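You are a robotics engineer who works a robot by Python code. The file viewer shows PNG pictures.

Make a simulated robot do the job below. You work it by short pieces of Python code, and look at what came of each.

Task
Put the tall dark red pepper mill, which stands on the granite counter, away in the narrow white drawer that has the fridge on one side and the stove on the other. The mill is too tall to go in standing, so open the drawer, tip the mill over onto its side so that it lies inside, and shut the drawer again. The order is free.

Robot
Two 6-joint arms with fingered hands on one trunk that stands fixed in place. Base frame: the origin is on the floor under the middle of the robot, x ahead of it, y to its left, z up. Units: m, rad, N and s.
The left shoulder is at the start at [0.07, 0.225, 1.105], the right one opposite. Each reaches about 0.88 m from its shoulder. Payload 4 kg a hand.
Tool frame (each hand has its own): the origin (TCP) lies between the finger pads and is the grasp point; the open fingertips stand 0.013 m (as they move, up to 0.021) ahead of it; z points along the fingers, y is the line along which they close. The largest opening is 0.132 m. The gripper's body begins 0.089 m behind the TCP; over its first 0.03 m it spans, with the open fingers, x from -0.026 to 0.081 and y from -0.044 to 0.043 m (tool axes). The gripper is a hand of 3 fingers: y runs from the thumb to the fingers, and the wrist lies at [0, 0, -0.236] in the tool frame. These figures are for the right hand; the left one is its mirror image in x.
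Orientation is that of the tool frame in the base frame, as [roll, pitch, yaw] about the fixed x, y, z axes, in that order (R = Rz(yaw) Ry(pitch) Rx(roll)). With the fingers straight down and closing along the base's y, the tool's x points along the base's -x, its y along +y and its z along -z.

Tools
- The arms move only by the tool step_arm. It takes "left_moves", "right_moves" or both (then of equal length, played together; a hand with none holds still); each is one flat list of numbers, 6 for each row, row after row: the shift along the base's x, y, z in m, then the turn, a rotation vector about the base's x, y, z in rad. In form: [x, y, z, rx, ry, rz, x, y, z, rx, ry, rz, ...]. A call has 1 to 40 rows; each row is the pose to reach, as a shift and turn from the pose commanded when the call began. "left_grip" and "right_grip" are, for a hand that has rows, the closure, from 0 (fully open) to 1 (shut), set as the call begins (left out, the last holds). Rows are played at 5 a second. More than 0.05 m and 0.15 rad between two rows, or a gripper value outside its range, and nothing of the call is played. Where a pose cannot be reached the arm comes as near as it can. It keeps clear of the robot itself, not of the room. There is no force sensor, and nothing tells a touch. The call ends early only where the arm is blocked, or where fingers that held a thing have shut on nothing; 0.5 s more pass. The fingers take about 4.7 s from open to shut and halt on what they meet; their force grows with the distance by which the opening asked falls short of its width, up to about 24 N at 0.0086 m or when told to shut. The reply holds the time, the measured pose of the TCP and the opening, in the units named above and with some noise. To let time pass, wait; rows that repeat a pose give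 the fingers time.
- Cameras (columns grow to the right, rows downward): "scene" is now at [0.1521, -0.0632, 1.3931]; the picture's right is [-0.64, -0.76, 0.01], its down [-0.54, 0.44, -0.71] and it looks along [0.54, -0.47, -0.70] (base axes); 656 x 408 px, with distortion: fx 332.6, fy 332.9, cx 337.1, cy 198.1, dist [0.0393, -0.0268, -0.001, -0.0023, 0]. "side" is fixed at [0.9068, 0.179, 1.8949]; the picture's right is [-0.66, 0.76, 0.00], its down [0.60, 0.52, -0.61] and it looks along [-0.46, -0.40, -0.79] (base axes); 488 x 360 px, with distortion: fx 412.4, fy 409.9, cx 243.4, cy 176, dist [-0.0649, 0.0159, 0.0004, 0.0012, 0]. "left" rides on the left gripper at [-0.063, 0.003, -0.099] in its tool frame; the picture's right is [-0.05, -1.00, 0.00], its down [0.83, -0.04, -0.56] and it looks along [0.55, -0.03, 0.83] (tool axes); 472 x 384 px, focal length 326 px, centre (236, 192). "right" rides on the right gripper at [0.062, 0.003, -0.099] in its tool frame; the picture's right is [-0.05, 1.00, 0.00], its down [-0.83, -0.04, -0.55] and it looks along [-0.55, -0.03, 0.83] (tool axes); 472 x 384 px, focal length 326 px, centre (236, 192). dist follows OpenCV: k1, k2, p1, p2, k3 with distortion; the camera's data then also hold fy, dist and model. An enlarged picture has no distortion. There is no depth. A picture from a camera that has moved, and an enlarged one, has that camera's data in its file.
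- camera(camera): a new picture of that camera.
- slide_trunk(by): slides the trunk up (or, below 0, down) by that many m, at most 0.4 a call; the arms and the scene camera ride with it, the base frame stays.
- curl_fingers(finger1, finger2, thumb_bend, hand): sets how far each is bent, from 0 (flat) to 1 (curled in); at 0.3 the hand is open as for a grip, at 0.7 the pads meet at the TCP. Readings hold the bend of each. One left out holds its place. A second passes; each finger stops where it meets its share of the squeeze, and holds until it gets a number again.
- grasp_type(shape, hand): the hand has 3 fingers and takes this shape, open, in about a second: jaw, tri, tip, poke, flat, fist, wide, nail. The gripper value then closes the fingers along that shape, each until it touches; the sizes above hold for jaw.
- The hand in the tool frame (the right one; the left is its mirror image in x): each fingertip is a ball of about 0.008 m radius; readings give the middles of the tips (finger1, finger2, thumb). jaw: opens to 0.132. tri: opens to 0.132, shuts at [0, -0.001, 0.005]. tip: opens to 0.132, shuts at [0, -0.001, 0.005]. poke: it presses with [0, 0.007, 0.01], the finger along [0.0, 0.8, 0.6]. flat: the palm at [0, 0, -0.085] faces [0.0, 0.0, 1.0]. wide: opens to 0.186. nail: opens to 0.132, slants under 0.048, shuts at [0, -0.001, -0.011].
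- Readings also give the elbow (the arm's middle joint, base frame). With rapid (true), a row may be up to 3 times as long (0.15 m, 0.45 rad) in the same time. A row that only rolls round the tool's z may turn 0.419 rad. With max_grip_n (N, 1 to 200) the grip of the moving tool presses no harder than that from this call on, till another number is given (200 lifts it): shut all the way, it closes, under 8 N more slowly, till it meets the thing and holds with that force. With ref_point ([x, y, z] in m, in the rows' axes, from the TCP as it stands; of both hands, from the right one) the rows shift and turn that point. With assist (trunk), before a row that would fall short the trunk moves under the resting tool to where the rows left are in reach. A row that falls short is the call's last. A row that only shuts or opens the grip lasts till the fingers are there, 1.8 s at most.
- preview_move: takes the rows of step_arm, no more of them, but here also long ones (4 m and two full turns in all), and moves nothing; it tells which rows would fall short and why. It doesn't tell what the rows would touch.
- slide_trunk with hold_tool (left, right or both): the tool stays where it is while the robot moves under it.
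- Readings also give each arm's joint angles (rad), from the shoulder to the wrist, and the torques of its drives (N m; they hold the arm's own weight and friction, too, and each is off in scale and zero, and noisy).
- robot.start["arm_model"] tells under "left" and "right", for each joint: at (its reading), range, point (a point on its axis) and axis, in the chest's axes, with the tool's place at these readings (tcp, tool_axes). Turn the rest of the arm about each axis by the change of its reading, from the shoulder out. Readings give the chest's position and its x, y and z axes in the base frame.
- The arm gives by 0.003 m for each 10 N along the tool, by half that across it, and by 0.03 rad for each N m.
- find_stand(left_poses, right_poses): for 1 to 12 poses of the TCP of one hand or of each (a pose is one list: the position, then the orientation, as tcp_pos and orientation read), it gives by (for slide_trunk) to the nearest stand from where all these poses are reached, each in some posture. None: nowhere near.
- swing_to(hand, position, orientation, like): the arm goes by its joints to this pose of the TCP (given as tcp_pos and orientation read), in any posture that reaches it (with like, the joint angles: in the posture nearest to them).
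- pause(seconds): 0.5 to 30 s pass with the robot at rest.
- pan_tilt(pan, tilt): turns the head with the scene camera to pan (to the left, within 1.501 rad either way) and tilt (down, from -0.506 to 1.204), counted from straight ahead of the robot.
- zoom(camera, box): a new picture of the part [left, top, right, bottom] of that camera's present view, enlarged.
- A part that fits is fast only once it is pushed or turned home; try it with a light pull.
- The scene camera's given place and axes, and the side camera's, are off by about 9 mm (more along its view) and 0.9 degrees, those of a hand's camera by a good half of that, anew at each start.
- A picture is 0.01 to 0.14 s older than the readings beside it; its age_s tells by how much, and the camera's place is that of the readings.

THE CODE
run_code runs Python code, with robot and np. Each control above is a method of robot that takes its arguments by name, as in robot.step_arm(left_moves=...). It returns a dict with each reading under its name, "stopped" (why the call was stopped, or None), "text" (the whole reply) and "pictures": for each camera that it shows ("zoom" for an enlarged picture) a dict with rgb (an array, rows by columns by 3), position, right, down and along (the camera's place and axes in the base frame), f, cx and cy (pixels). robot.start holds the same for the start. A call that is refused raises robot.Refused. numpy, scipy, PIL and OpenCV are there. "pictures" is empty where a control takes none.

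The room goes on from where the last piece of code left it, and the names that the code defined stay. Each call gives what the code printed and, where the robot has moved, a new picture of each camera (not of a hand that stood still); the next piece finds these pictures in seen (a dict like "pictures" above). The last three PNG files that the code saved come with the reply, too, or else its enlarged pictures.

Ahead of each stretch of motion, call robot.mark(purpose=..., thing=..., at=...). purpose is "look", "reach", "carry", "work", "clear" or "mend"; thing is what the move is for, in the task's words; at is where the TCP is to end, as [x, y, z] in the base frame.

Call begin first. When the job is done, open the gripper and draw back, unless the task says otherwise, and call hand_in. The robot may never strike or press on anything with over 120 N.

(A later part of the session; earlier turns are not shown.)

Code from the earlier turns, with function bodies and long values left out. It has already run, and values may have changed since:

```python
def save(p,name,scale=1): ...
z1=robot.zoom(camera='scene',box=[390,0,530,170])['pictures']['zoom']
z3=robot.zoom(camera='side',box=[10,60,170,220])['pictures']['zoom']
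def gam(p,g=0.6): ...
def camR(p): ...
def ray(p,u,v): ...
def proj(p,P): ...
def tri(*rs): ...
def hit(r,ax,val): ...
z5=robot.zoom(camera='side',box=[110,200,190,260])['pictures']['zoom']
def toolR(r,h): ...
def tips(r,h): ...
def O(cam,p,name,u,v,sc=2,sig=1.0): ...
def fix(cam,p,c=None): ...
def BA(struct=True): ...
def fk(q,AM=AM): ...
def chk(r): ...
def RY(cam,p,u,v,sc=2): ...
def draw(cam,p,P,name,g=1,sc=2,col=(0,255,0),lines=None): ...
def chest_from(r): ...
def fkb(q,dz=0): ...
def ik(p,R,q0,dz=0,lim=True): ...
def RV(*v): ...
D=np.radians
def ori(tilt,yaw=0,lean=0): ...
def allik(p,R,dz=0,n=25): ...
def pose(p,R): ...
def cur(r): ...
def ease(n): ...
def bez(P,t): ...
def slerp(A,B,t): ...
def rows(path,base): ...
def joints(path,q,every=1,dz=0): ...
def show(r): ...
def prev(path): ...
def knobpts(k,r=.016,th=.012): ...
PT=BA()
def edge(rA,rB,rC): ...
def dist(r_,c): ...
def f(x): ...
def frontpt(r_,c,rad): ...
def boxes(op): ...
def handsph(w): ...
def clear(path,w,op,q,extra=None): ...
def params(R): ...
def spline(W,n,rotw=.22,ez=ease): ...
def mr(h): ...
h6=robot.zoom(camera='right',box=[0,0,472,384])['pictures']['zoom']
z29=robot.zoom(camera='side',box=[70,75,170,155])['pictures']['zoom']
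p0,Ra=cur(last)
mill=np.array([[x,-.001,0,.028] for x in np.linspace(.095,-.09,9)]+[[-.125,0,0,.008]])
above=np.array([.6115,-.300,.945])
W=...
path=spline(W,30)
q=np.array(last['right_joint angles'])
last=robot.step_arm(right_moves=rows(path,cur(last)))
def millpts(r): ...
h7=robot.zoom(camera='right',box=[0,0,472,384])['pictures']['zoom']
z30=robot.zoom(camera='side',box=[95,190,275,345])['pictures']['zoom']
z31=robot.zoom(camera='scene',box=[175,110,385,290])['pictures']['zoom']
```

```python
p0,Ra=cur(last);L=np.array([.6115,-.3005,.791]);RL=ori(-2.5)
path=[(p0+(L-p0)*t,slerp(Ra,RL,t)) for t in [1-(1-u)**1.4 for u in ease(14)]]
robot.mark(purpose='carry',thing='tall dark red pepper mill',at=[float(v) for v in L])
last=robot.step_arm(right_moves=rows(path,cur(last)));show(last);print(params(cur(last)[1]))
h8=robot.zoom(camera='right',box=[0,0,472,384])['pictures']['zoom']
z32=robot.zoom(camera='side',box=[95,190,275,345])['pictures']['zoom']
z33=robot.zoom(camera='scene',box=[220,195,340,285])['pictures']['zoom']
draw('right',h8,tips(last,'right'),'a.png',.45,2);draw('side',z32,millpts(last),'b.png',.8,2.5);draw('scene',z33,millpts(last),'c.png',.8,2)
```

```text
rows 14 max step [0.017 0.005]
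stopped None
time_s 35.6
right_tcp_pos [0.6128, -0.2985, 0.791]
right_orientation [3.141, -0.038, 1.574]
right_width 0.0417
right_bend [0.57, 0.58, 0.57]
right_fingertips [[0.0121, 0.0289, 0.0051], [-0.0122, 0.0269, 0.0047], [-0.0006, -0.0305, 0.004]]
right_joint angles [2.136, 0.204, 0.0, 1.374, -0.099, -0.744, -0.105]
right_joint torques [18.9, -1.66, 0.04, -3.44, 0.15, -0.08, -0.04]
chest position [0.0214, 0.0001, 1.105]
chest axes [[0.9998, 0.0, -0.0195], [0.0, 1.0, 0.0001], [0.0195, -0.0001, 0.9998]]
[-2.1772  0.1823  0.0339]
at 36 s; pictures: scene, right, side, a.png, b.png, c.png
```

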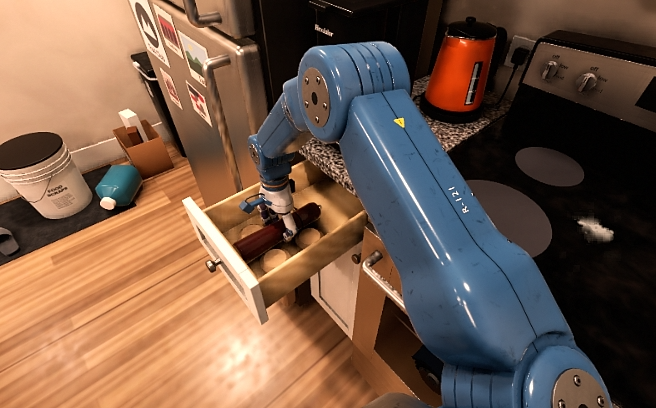

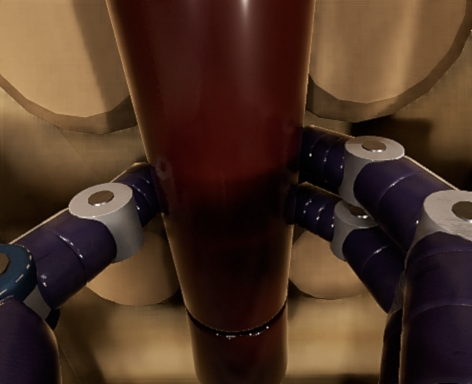

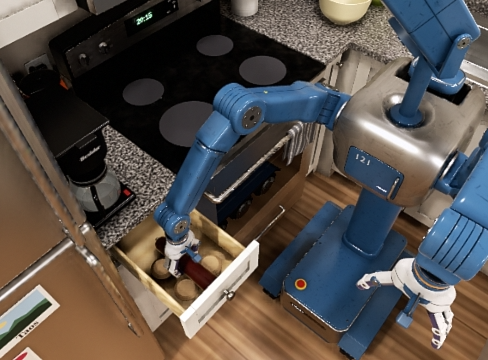

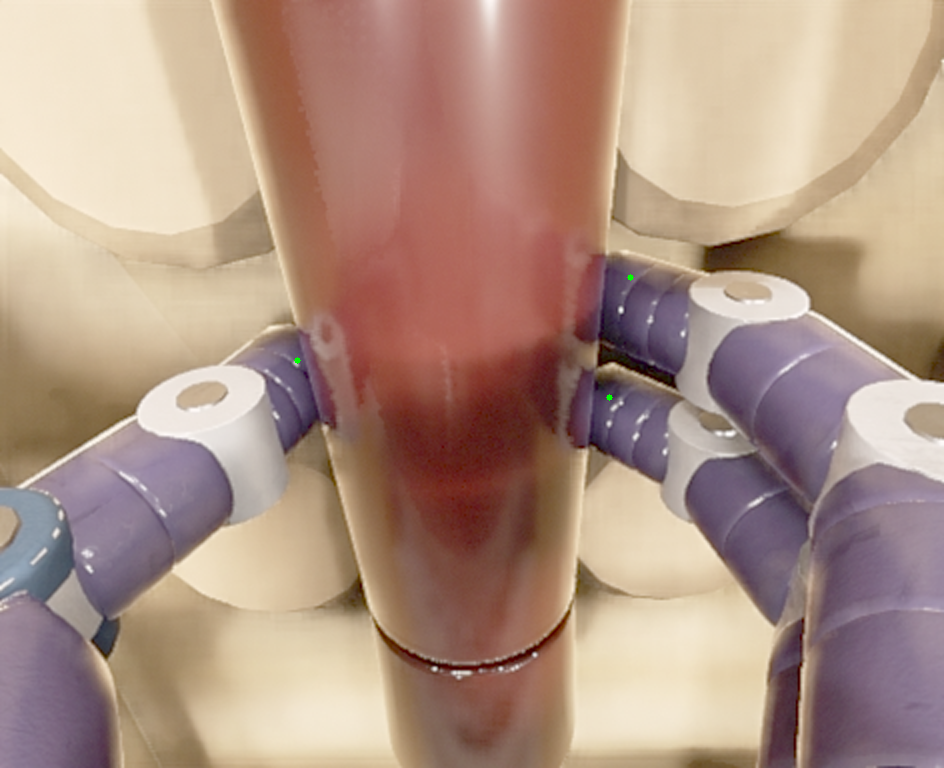

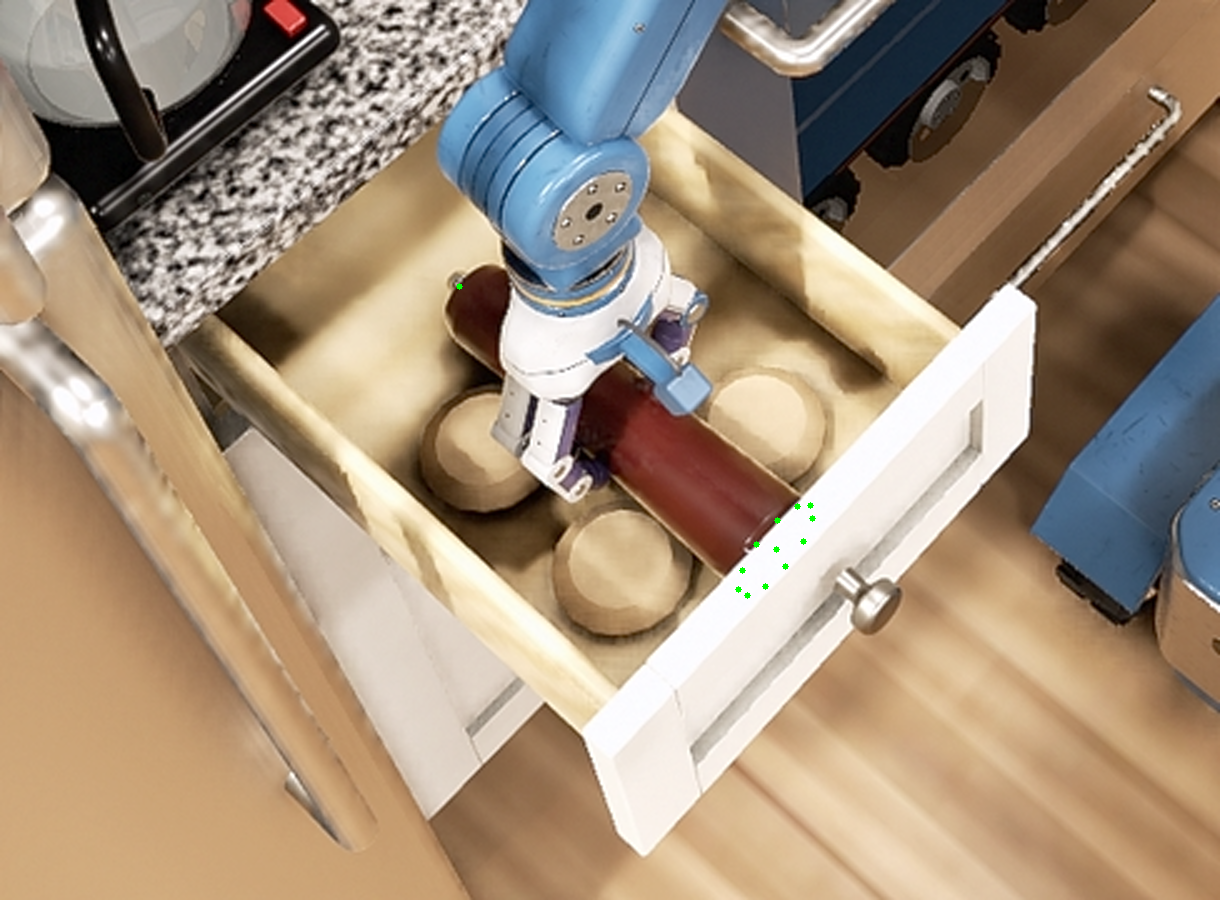

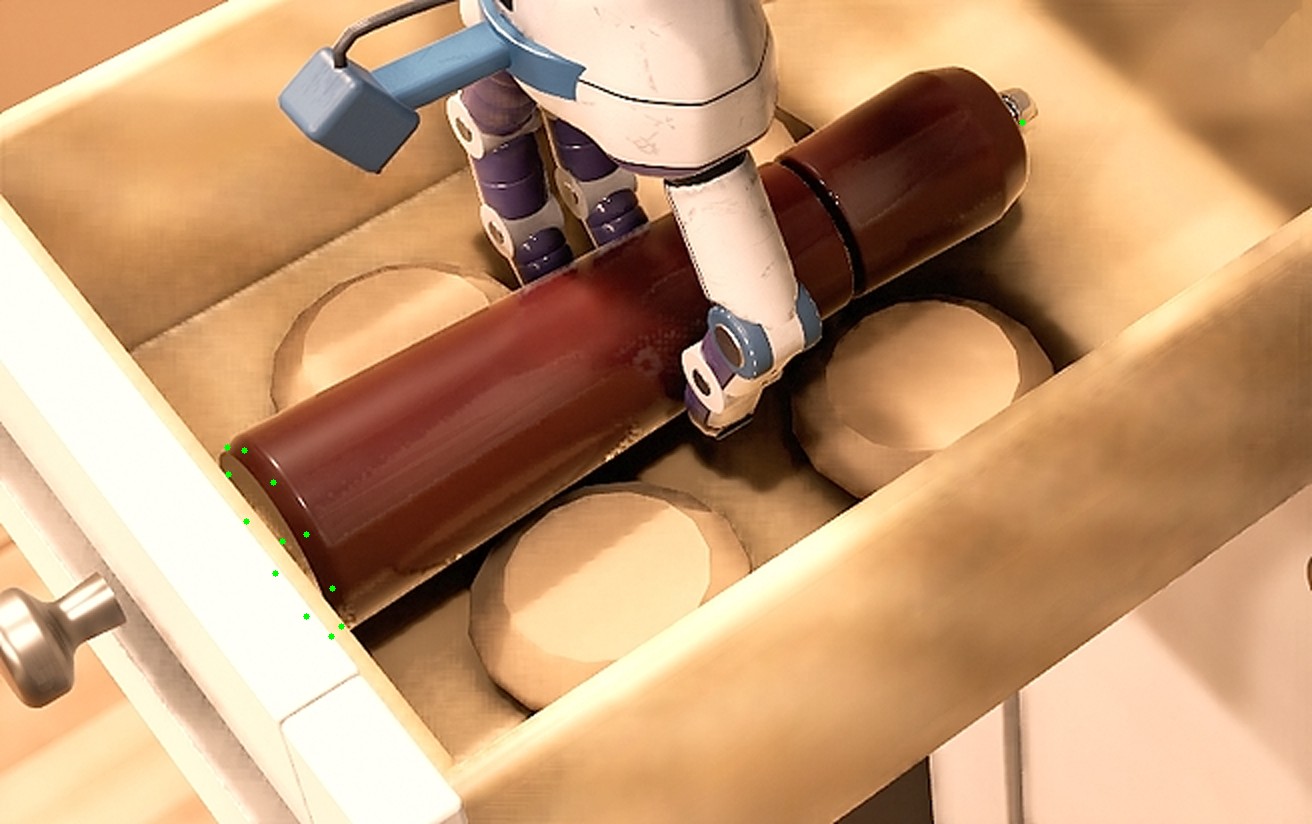

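```python
p0,Ra=cur(last);L=p0+[-.001,0,-.005];RL=RV(D(-.7),0,0)@Ra
path=[(p0+(L-p0)*t,slerp(Ra,RL,t)) for t in (.4,.75,1)]
robot.mark(purpose='carry',thing='tall dark red pepper mill',at=[float(v) for v in L])
last=robot.step_arm(right_moves=rows(path,cur(last)));show(last);print(params(cur(last)[1]))
h9=robot.zoom(camera='right',box=[0,0,472,384])['pictures']['zoom']
z34=robot.zoom(camera='scene',box=[220,195,340,285])['pictures']['zoom']
draw('right',h9,tips(last,'right'),'a.png',.45,2);draw('scene',z34,millpts(last),'c.png',.8,2)
```

```text
rows 3 max step [0.002 0.005]
stopped None
time_s 36.5
right_tcp_pos [0.6109, -0.2999, 0.7871]
right_orientation [-3.132, -0.036, 1.565]
right_width 0.0417
right_bend [0.57, 0.58, 0.57]
right_fingertips [[0.0121, 0.0289, 0.0051], [-0.0122, 0.0269, 0.0047], [-0.0006, -0.0305, 0.004]]
right_joint angles [2.126, 0.201, 0.0, 1.367, -0.101, -0.747, -0.093]
right_joint torques [17.95, -1.91, 0.06, -2.75, 0.17, -0.2, -0.07]
chest position [0.0214, 0.0002, 1.1051]
chest axes [[0.9998, 0.0, -0.0195], [0.0, 1.0, 0.0001], [0.0195, -0.0001, 0.9998]]
[-2.0627 -0.3123 -0.5493]
at 37 s; pictures: scene, right, side, a.png, c.png
```

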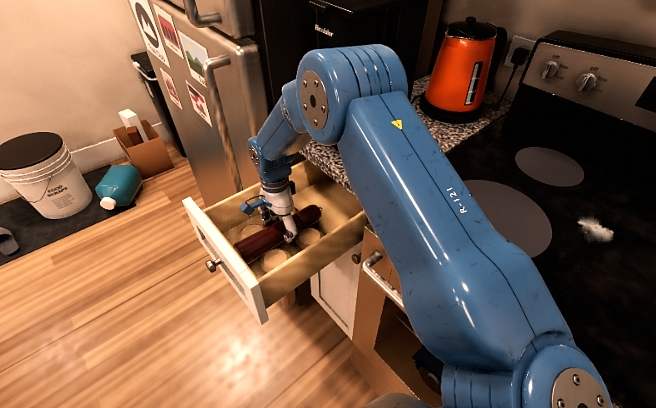

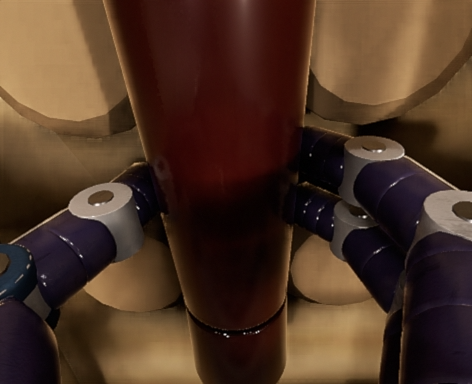

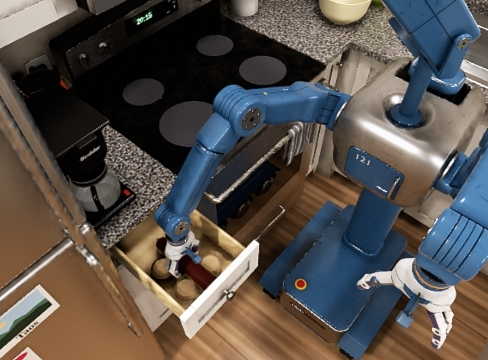

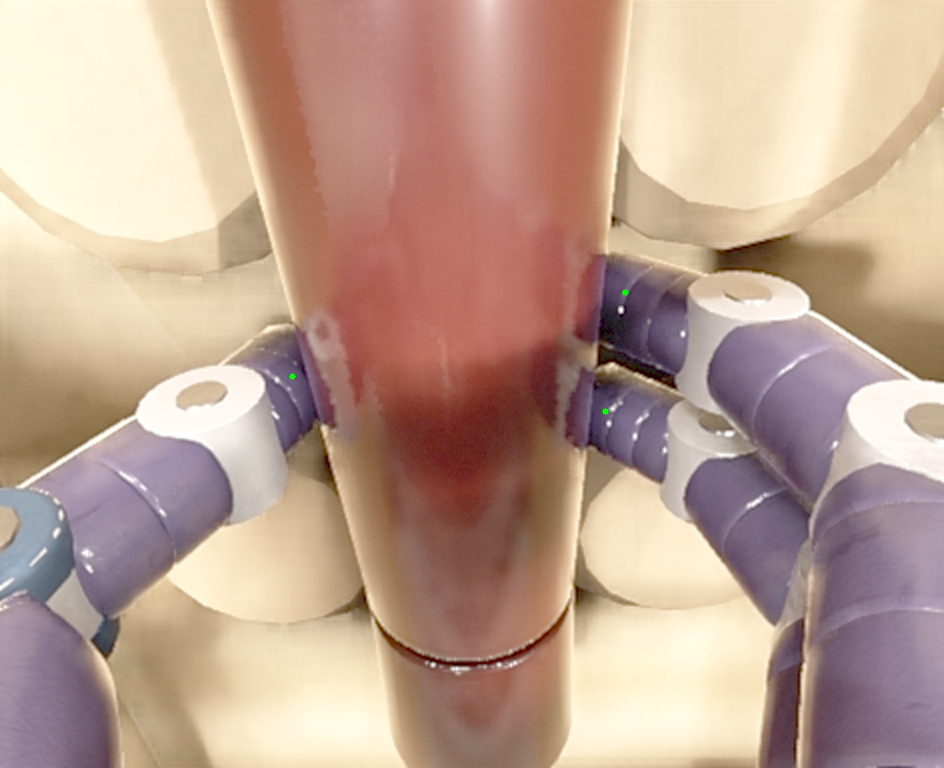

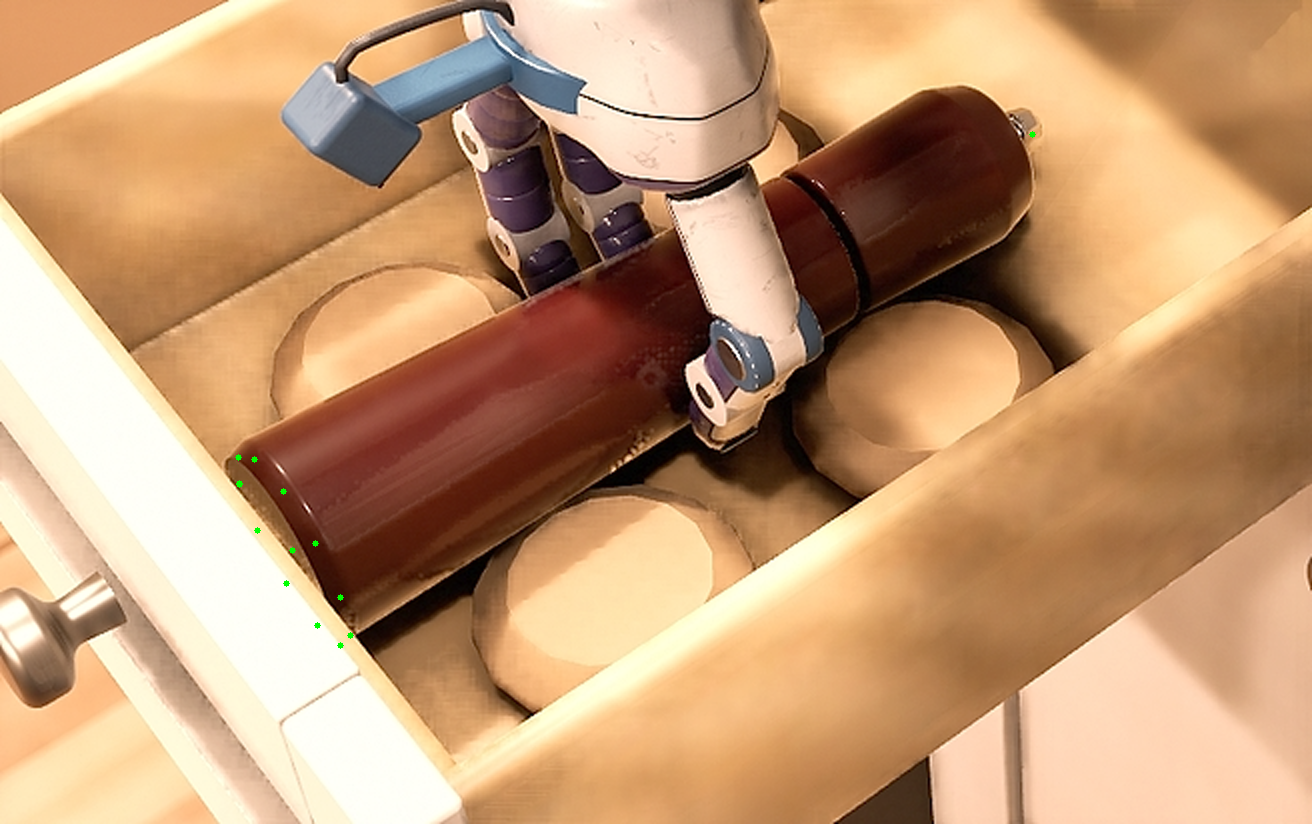

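```python
p0,Ra=cur(last);L=p0+[0,0,-.003];RL=RV(D(-1.3),0,0)@Ra
path=[(p0+(L-p0)*t,slerp(Ra,RL,t)) for t in (.5,1)]
robot.mark(purpose='carry',thing='tall dark red pepper mill',at=[float(v) for v in L])
last=robot.step_arm(right_moves=rows(path,cur(last)));show(last);print(params(cur(last)[1]))
z35=robot.zoom(camera='scene',box=[220,195,340,285])['pictures']['zoom']
draw('scene',z35,millpts(last),'c.png',.8,2)
```

```text
rows 2 max step [0.002 0.011]
stopped None
time_s 37.4
right_tcp_pos [0.6112, -0.3008, 0.7822]
right_orientation [-3.134, -0.011, 1.569]
right_width 0.0417
right_bend [0.58, 0.58, 0.57]
right_fingertips [[0.0121, 0.0289, 0.0051], [-0.0122, 0.0269, 0.0047], [-0.0006, -0.0305, 0.004]]
right_joint angles [2.121, 0.187, 0.0, 1.372, -0.129, -0.735, -0.065]
right_joint torques [17.77, -1.37, 0.17, -2.81, -0.05, -0.41, 0.0]
chest position [0.0209, 0.0005, 1.1051]
chest axes [[0.9998, 0.0, -0.019], [0.0, 1.0, -0.0002], [0.019, 0.0002, 0.9998]]
[-0.6303 -0.0981 -0.435 ]
at 37 s; pictures: scene, side, c.png
```

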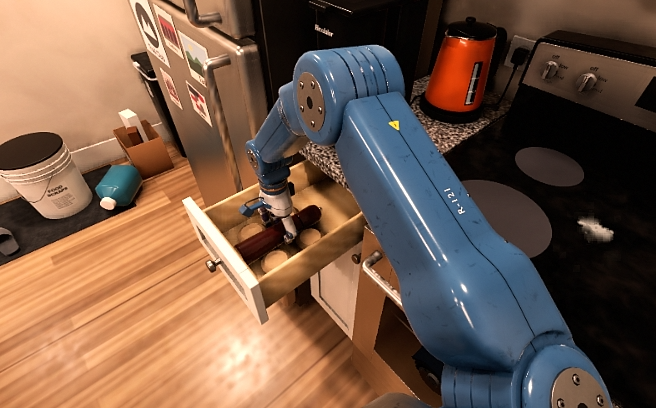

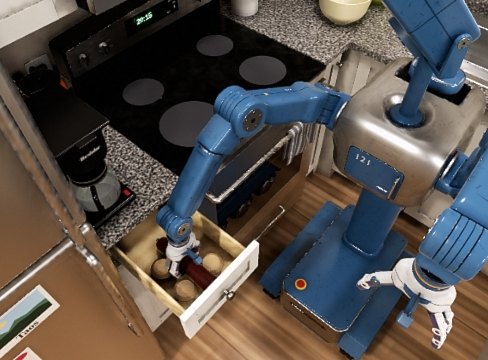

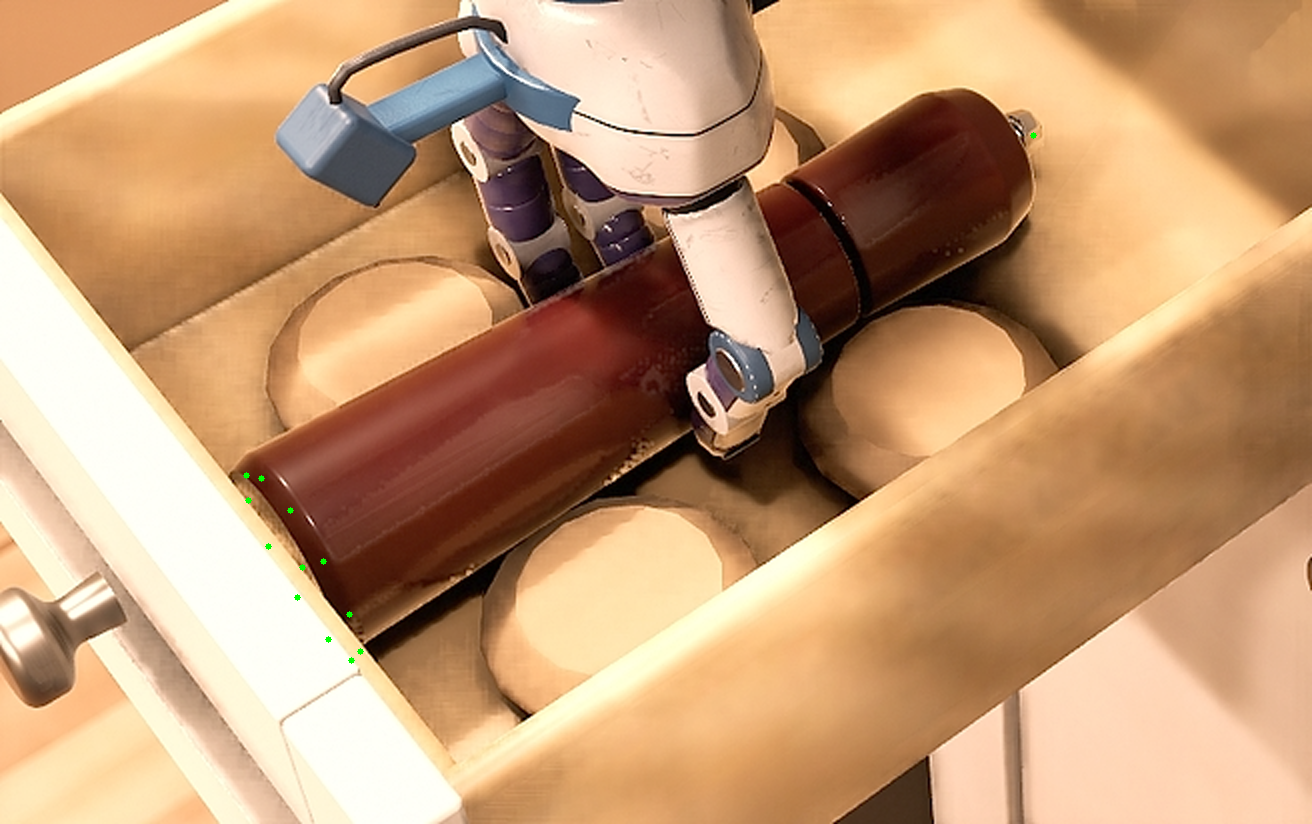

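```python
p0,Ra=cur(last)
F2=np.array([-.012,.008,.005])
def pushpose(y,t,lean): 
    R=ori(t,0,lean);return np.array([.6075,y,.8150])-R@F2,R
up=np.array([.613,-.285,.865])
pathA=spline([[*p0,*params(Ra)],[.6115,-.299,.825,0,0,0],[*up,1,0,-2]],6)
P1,R1=pushpose(-.098,12,-14)
pathB=spline([[*up,1,0,-2],[.618,-.24,.912,3,0,-6],[.622,-.165,.928,7,0,-11],[.618,-.105,.905,10,0,-14],[.610,P1[1],.86,11,0,-14],[*P1,12,0,-14]],15)
yend=-.4425+.008-.002
def pushpath(y0,y1,n):
    out=[]
    for t in ease(n):
        y=y0+(y1-y0)*t;u=(y+.098)/(yend+.098);out.append(pushpose(y,12+20*u,-14+6*u))
    return out
pathC=pushpath(-.098,yend,24)
q=np.array(last['right_joint angles'])
joints(pathA+pathB+pathC,q,3)
clear(pathA,.06,.323,q);clear(pathB,.02,.323,q);clear(pathC[-1:],0,0,q)
print(prev(pathA+pathB+pathC[::2]))
```

```text
0 [ 0.611 -0.301  0.791] [ 2.14  0.19  1.38 -0.13 -0.74 -0.06] 
3 [ 0.612 -0.295  0.843] [ 2.25  0.17  1.41 -0.15 -0.83 -0.03] 
6 [ 0.614 -0.28   0.872] [ 2.28  0.12  1.37 -0.13 -0.94 -0.02] 
9 [ 0.618 -0.245  0.91 ] [ 2.3   0.02  1.28 -0.07 -1.1   0.02] 
12 [ 0.622 -0.173  0.928] [ 2.22 -0.16  1.07  0.   -1.32  0.11] 
15 [ 0.617 -0.101  0.901] [ 2.08 -0.31  0.88  0.03 -1.45  0.22] 
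18 [ 0.606 -0.085  0.84 ] [ 2.   -0.35  0.92  0.02 -1.34  0.27] 
21 [ 0.6   -0.09   0.819] [ 1.98 -0.36  0.95  0.01 -1.29  0.28] 
24 [ 0.6   -0.118  0.819] [ 2.01 -0.33  1.02 -0.04 -1.24  0.27] 
27 [ 0.6   -0.162  0.818] [ 2.04 -0.27  1.11 -0.12 -1.18  0.26] 
30 [ 0.6   -0.216  0.817] [ 2.06 -0.19  1.19 -0.24 -1.12  0.26] 
33 [ 0.6   -0.274  0.816] [ 2.08 -0.1   1.25 -0.39 -1.06  0.28] 
36 [ 0.599 -0.33   0.815] [ 2.08 -0.    1.29 -0.55 -1.02  0.31] 
39 [ 0.599 -0.377  0.815] [ 2.08  0.08  1.3  -0.68 -1.    0.34] 
42 [ 0.599 -0.412  0.814] [ 2.07  0.14  1.29 -0.78 -0.99  0.35] 
44 [ 0.599 -0.424  0.814] [ 2.07  0.17  1.29 -0.81 -0.98  0.36] 
{'front': (0.052, 0, 'hand'), 'wl': (0.059, 0, 'hand'), 'wr': (0.049, 1, 'hand'), 'floor': (0.02, 0, 'hand')}
{'front': (0.017, 8, 'hand')}
{'counter': (0.036, 0, 'hand'), 'carafe': (0.045, 0, 'hand'), 'front': (0.025, 0, 'hand')}
every row is in reach
at 37 s; pictures: scene, side
```

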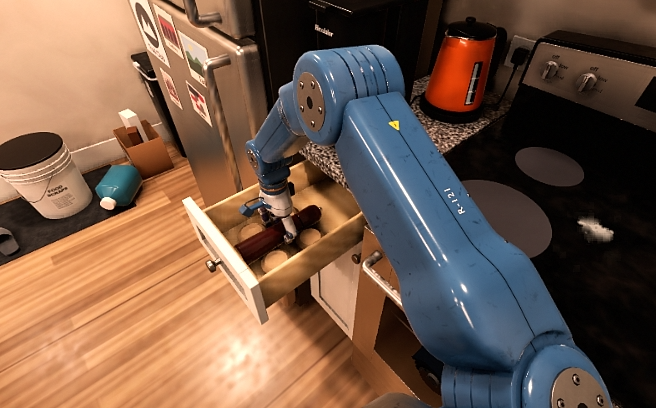

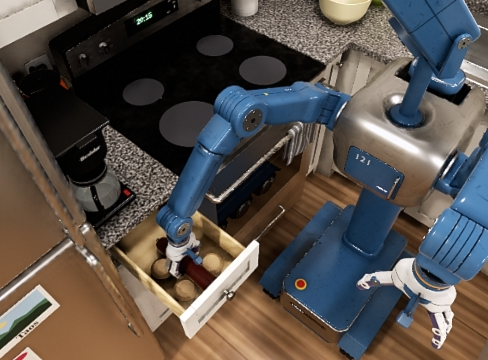

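```python
robot.mark(purpose='clear',thing='tall dark red pepper mill',at=[float(v) for v in up])
last=robot.step_arm(right_moves=[0]*6,right_grip=0.54);print(last['right_width'],last['stopped'])
if last['right_width']>.056:
    last=robot.step_arm(right_moves=rows(pathA,cur(last)));show(last)
z36=robot.zoom(camera='scene',box=[220,195,340,285])['pictures']['zoom']
save(gam(z36,.8),'c.png',2)
```

```text
0.0606 None
rows 6 max step [0.019 0.017]
stopped None
time_s 40.2
right_tcp_pos [0.6121, -0.2857, 0.8649]
right_orientation [-3.115, 0.018, 1.574]
right_width 0.0604
right_bend [0.52, 0.52, 0.52]
right_fingertips [[0.0125, 0.0376, 0.0052], [-0.0114, 0.0381, 0.0053], [-0.0005, -0.0402, 0.0041]]
right_joint angles [2.279, 0.138, 0.0, 1.388, -0.138, -0.897, -0.021]
right_joint torques [17.45, -0.76, 0.09, -3.61, 0.07, -0.27, -0.06]
chest position [0.0211, 0.0003, 1.105]
chest axes [[0.9998, 0.0, -0.0192], [0.0, 1.0, 0.0], [0.0192, 0.0, 0.9998]]
at 40 s; pictures: scene, right, side, c.png
```

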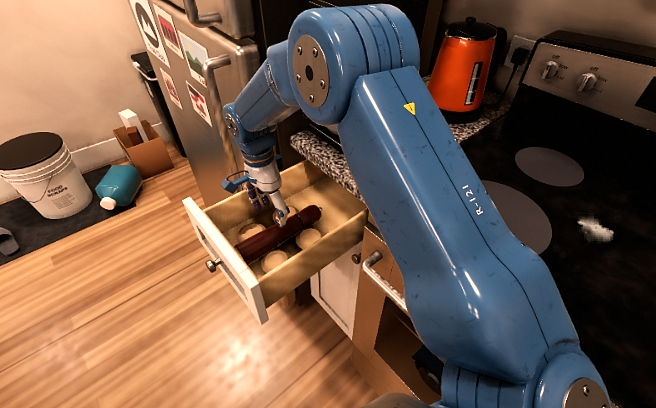

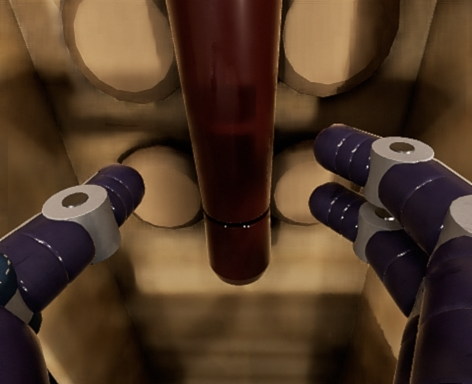

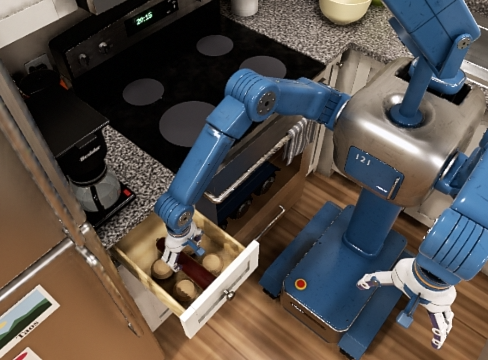

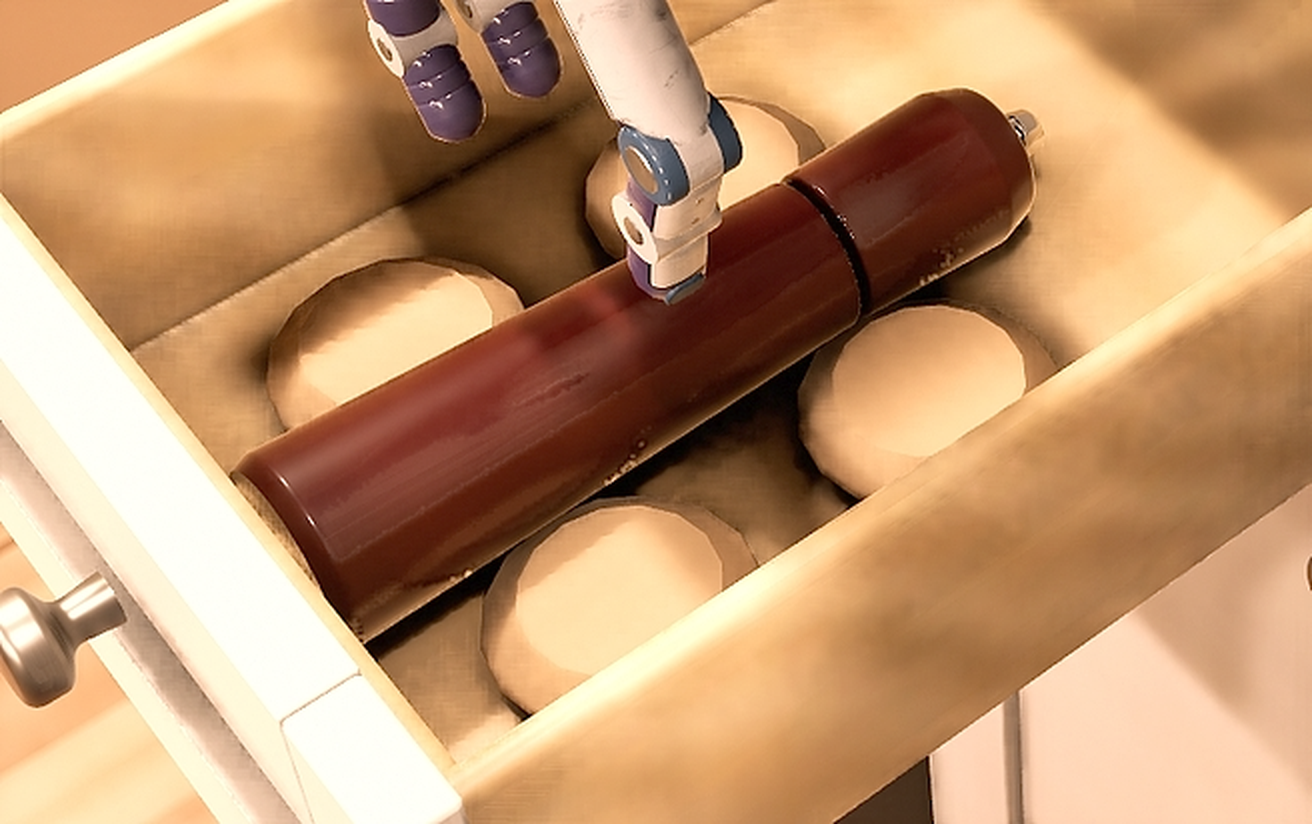

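```python
robot.mark(purpose='reach',thing='knob of the narrow white drawer',at=[float(v) for v in P1])
last=robot.step_arm(right_moves=rows(pathB,cur(last)),right_grip=0.98);show(last);print(P1,tips(last,'right'))
z37=robot.zoom(camera='scene',box=[160,215,280,305])['pictures']['zoom']
draw('scene',z37,tips(last,'right'),'c.png',.8,2)
h10=robot.zoom(camera='right',box=[0,0,472,384])['pictures']['zoom']
draw('right',h10,np.r_[tips(last,'right'),knobpts(np.array([.6075,-.121,.8156]),.014,.006)],'a.png',.5,2)
```

```text
rows 15 max step [0.029 0.039]
stopped None
time_s 43.8
right_tcp_pos [0.6006, -0.0868, 0.8198]
right_orientation [-2.88, 0.206, 1.622]
right_width 0.0027
right_bend [0.69, 0.69, 0.69]
right_fingertips [[0.0124, 0.0092, 0.0053], [-0.0121, 0.0087, 0.0055], [0.0003, -0.0108, 0.0036]]
right_joint angles [1.958, -0.354, 0.0, 0.906, 0.0, -1.323, 0.29]
right_joint torques [18.15, 2.97, 0.09, -3.85, -0.05, -0.48, -0.05]
chest position [0.0211, 0.0003, 1.1051]
chest axes [[0.9998, 0.0, -0.0192], [0.0, 1.0, 0.0], [0.0192, 0.0, 0.9998]]
[ 0.6003 -0.0852  0.8193] [[ 0.6076 -0.0758  0.8099]
 [ 0.6083 -0.0998  0.8149]
 [ 0.5892 -0.0872  0.8191]]
at 44 s; pictures: scene, right, side, c.png, a.png
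```

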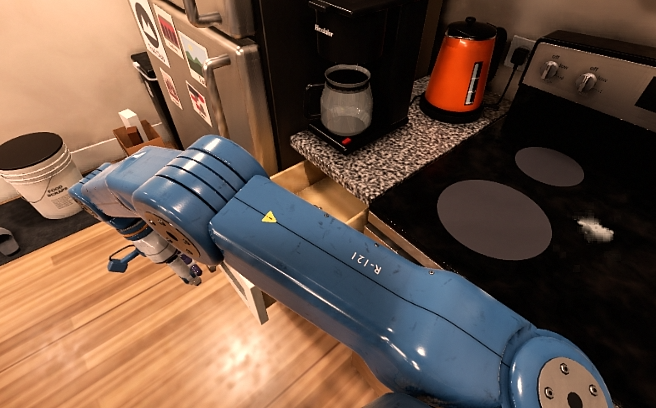

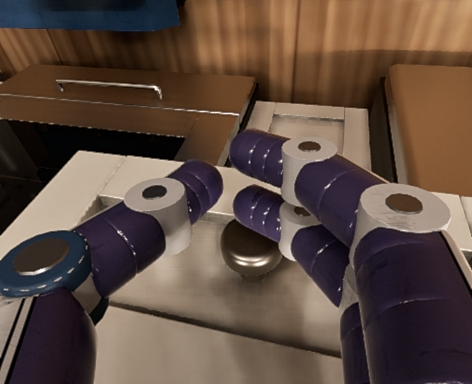

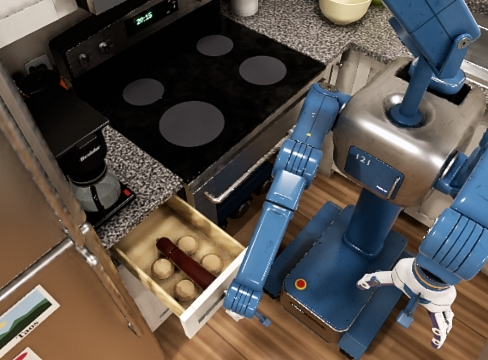

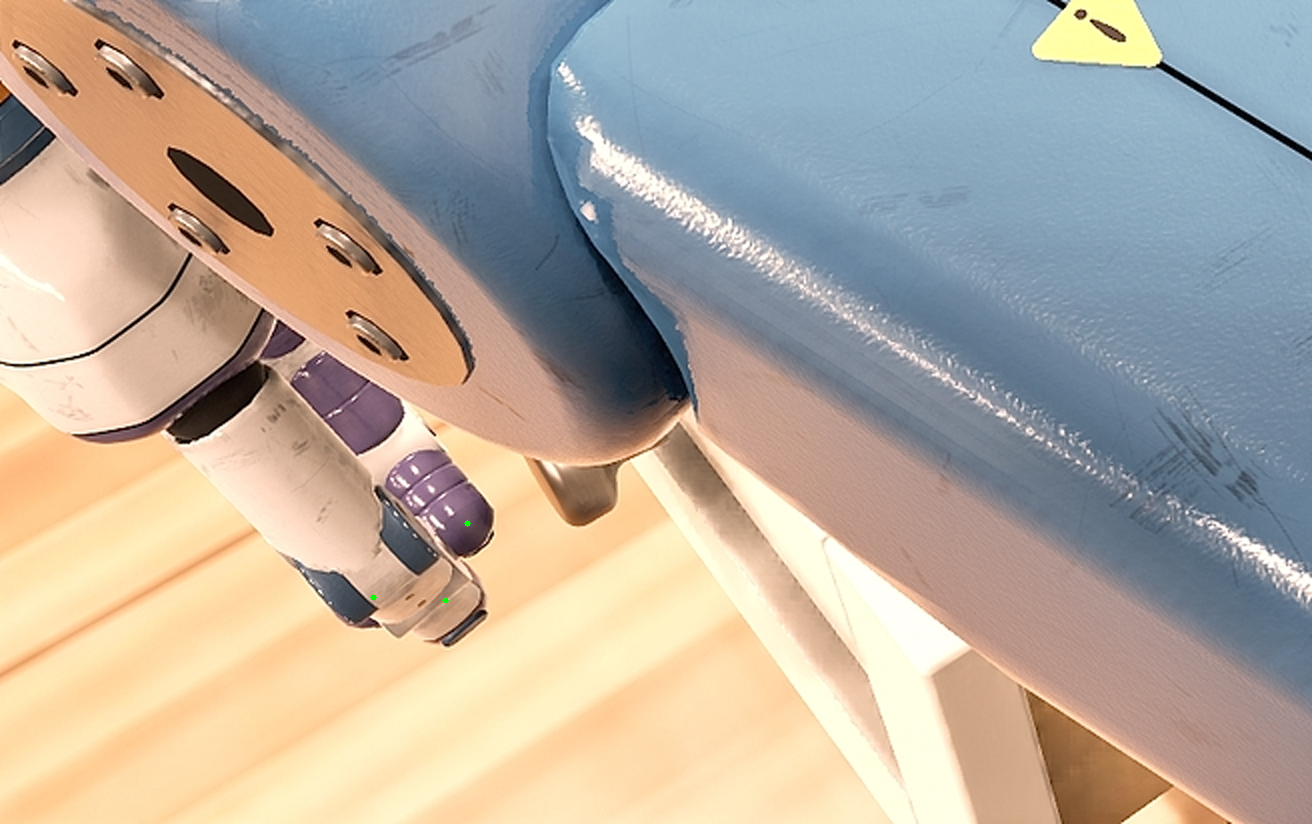

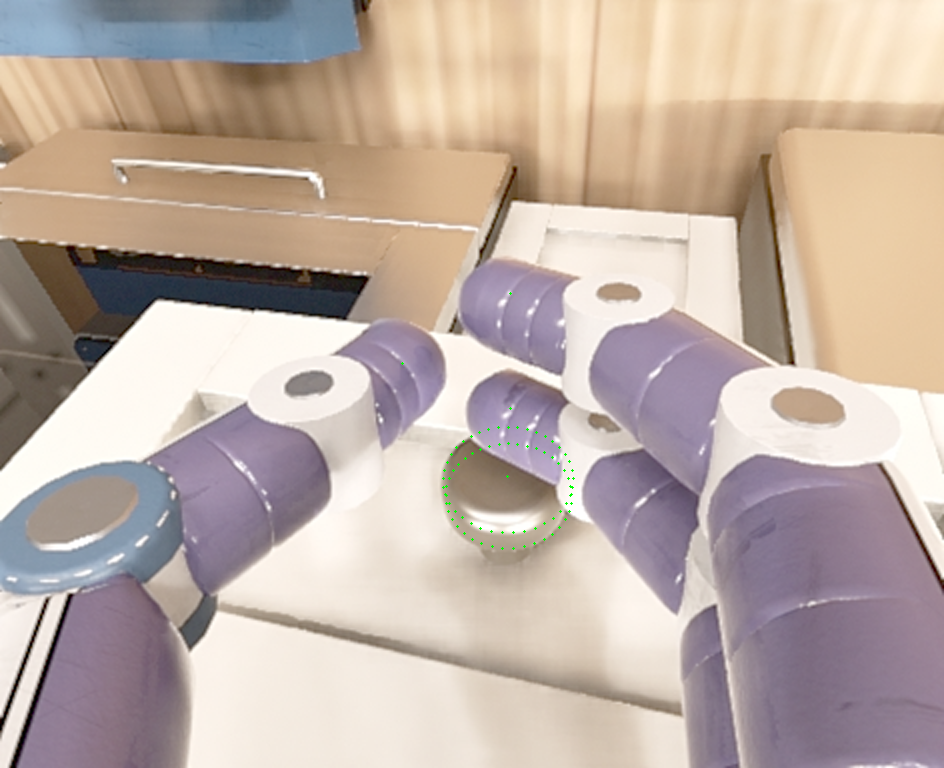

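```python
F2=np.array([-.012,.009,.005])
n=26;tt=np.arange(1,n+1)/n;tt=.12*tt+.88*(3*tt**2-2*tt**3)
pathC=[]
for t in tt:
    y=-.0998+(yend+.0998)*t;pathC.append(pushpose(y,12+20*t,-14+6*t))
print(prev(pathC))
robot.mark(purpose='work',thing='narrow white drawer',at=[float(v) for v in pathC[-1][0]])
last=robot.step_arm(right_moves=rows(pathC,cur(last)));show(last);print(pathC[-1][0],tips(last,'right'),params(cur(last)[1]))
z38=robot.zoom(camera='side',box=[110,200,190,260])['pictures']['zoom']
z39=robot.zoom(camera='scene',box=[280,130,380,230])['pictures']['zoom']
P=[PT['dr_in'],PT['knob'],PT['door_j']]
draw('side',z38,P,'a.png',.8);draw('scene',z39,P,'b.png',1.2)
```

```text
every row is in reach
rows 26 max step [0.019 0.02 ]
stopped None
time_s 49.4
right_tcp_pos [0.5981, -0.4205, 0.8137]
right_orientation [-2.986, 0.548, 1.657]
right_width 0.0028
right_bend [0.69, 0.69, 0.69]
right_fingertips [[0.0124, 0.0092, 0.0053], [-0.0121, 0.0087, 0.0055], [0.0003, -0.0108, 0.0036]]
right_joint angles [2.073, 0.166, 0.0, 1.3, -0.812, -0.972, 0.361]
right_joint torques [18.17, 1.02, 0.09, -3.92, -1.29, -0.8, 0.0]
chest position [0.0212, 0.0014, 1.1046]
chest axes [[0.9998, 0.0, -0.0193], [0.0, 1.0, -0.001], [0.0193, 0.001, 0.9998]]
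[ 0.5983 -0.4237  0.8142] [[ 0.6057 -0.4127  0.8016]
 [ 0.607  -0.4336  0.8142]
 [ 0.587  -0.4222  0.8119]] [31.7086  0.2672 -7.601 ]
at 49 s; pictures: scene, right, side, a.png, b.png
```

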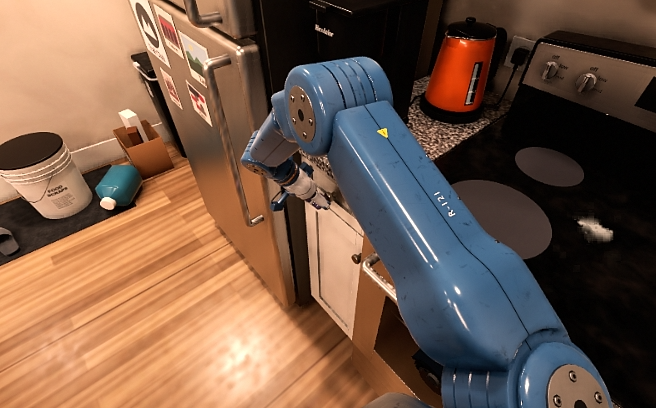

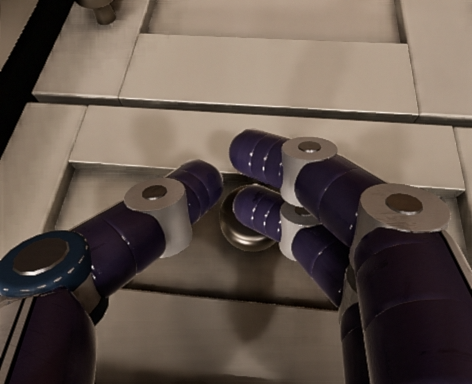

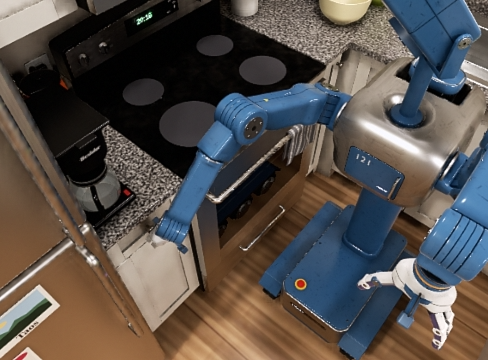

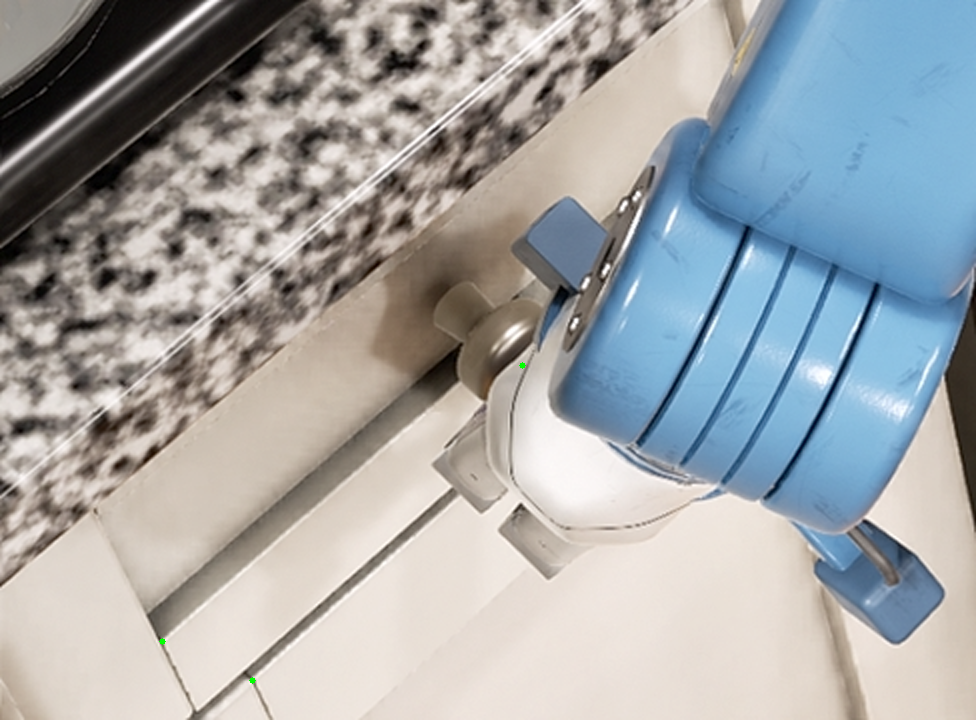

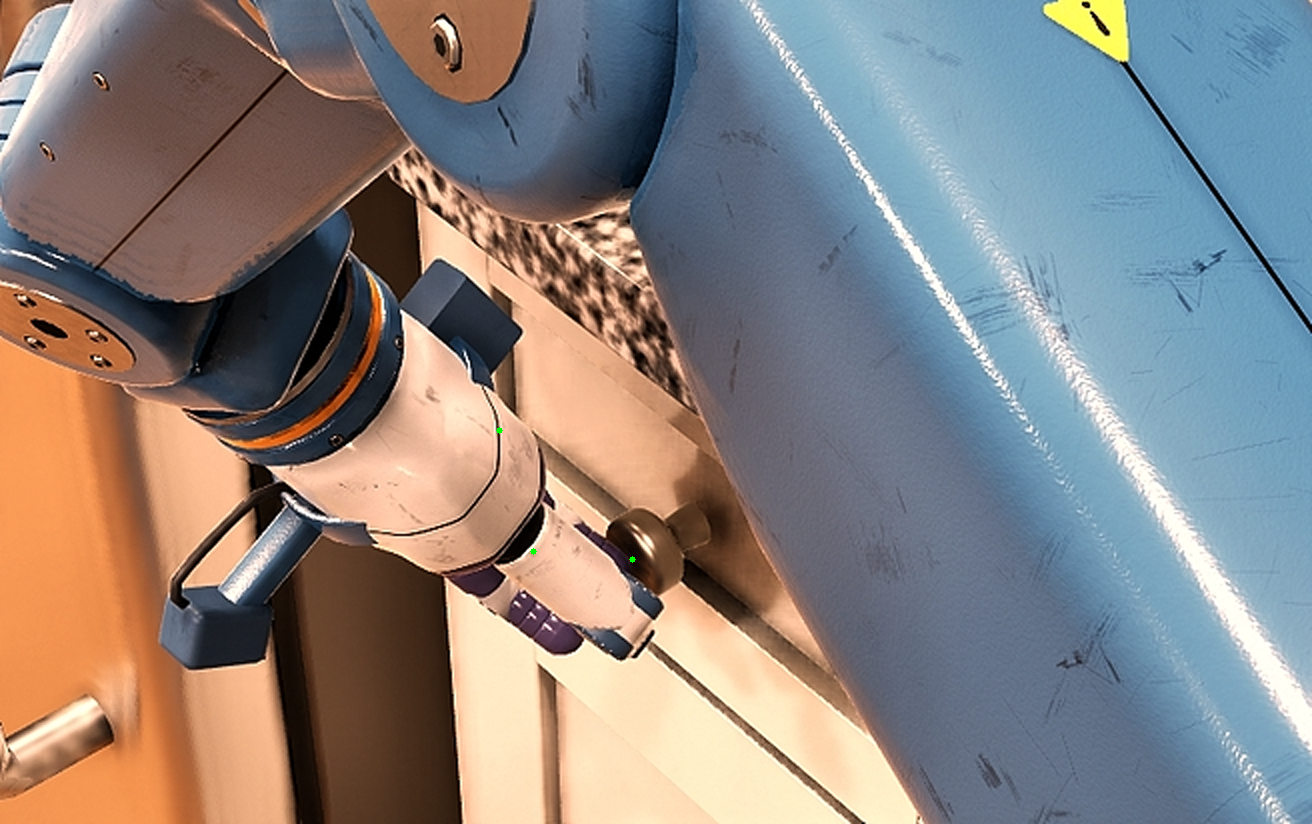

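```python
p0,Ra=cur(last);E=np.array([.59,-.26,.98])
path=spline([[*p0,*params(Ra)],[.598,-.375,.84,28,0,-7],[*E,12,0,0]],16)
clear(path[2:],.132,0,np.array(last['right_joint angles']));print(prev(path))
robot.mark(purpose='clear',thing='narrow white drawer',at=[float(v) for v in E])
last=robot.step_arm(right_moves=rows(path,cur(last)),right_grip=0.0);show(last)
z40=robot.zoom(camera='side',box=[110,200,190,260])['pictures']['zoom']
z41=robot.zoom(camera='side',box=[10,60,170,220])['pictures']['zoom']
z42=robot.zoom(camera='scene',box=[390,0,530,170])['pictures']['zoom']
save(np.hstack([z5['rgb'],z40['rgb']]),'a.png',1.4);save(np.hstack([gam(z3),gam(z41)]),'b.png',1.4);save(np.hstack([gam(z1),gam(z42)]),'c.png',1)
```

```text
{'counter': (0.055, 0, 'hand'), 'front': (0.054, 0, 'hand')}
every row is in reach
rows 16 max step [0.02  0.033]
stopped None
time_s 53.0
right_tcp_pos [0.5902, -0.2621, 0.9801]
right_orientation [-3.141, 0.215, 1.572]
right_width 0.1321
right_bend [0.3, 0.29, 0.29]
right_fingertips [[0.0115, 0.0739, 0.0048], [-0.0119, 0.0753, 0.0046], [-0.0006, -0.0753, 0.0034]]
right_joint angles [2.541, -0.037, 0.0, 1.489, -0.215, -1.045, 0.129]
right_joint torques [15.64, 0.01, 0.08, -3.76, 0.0, -0.11, -0.04]
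chest position [0.0214, 0.0002, 1.1043]
chest axes [[0.9998, 0.0, -0.0192], [0.0, 1.0, -0.0001], [0.0192, 0.0001, 0.9998]]
at 53 s; pictures: scene, right, side, a.png, b.png, c.png
```

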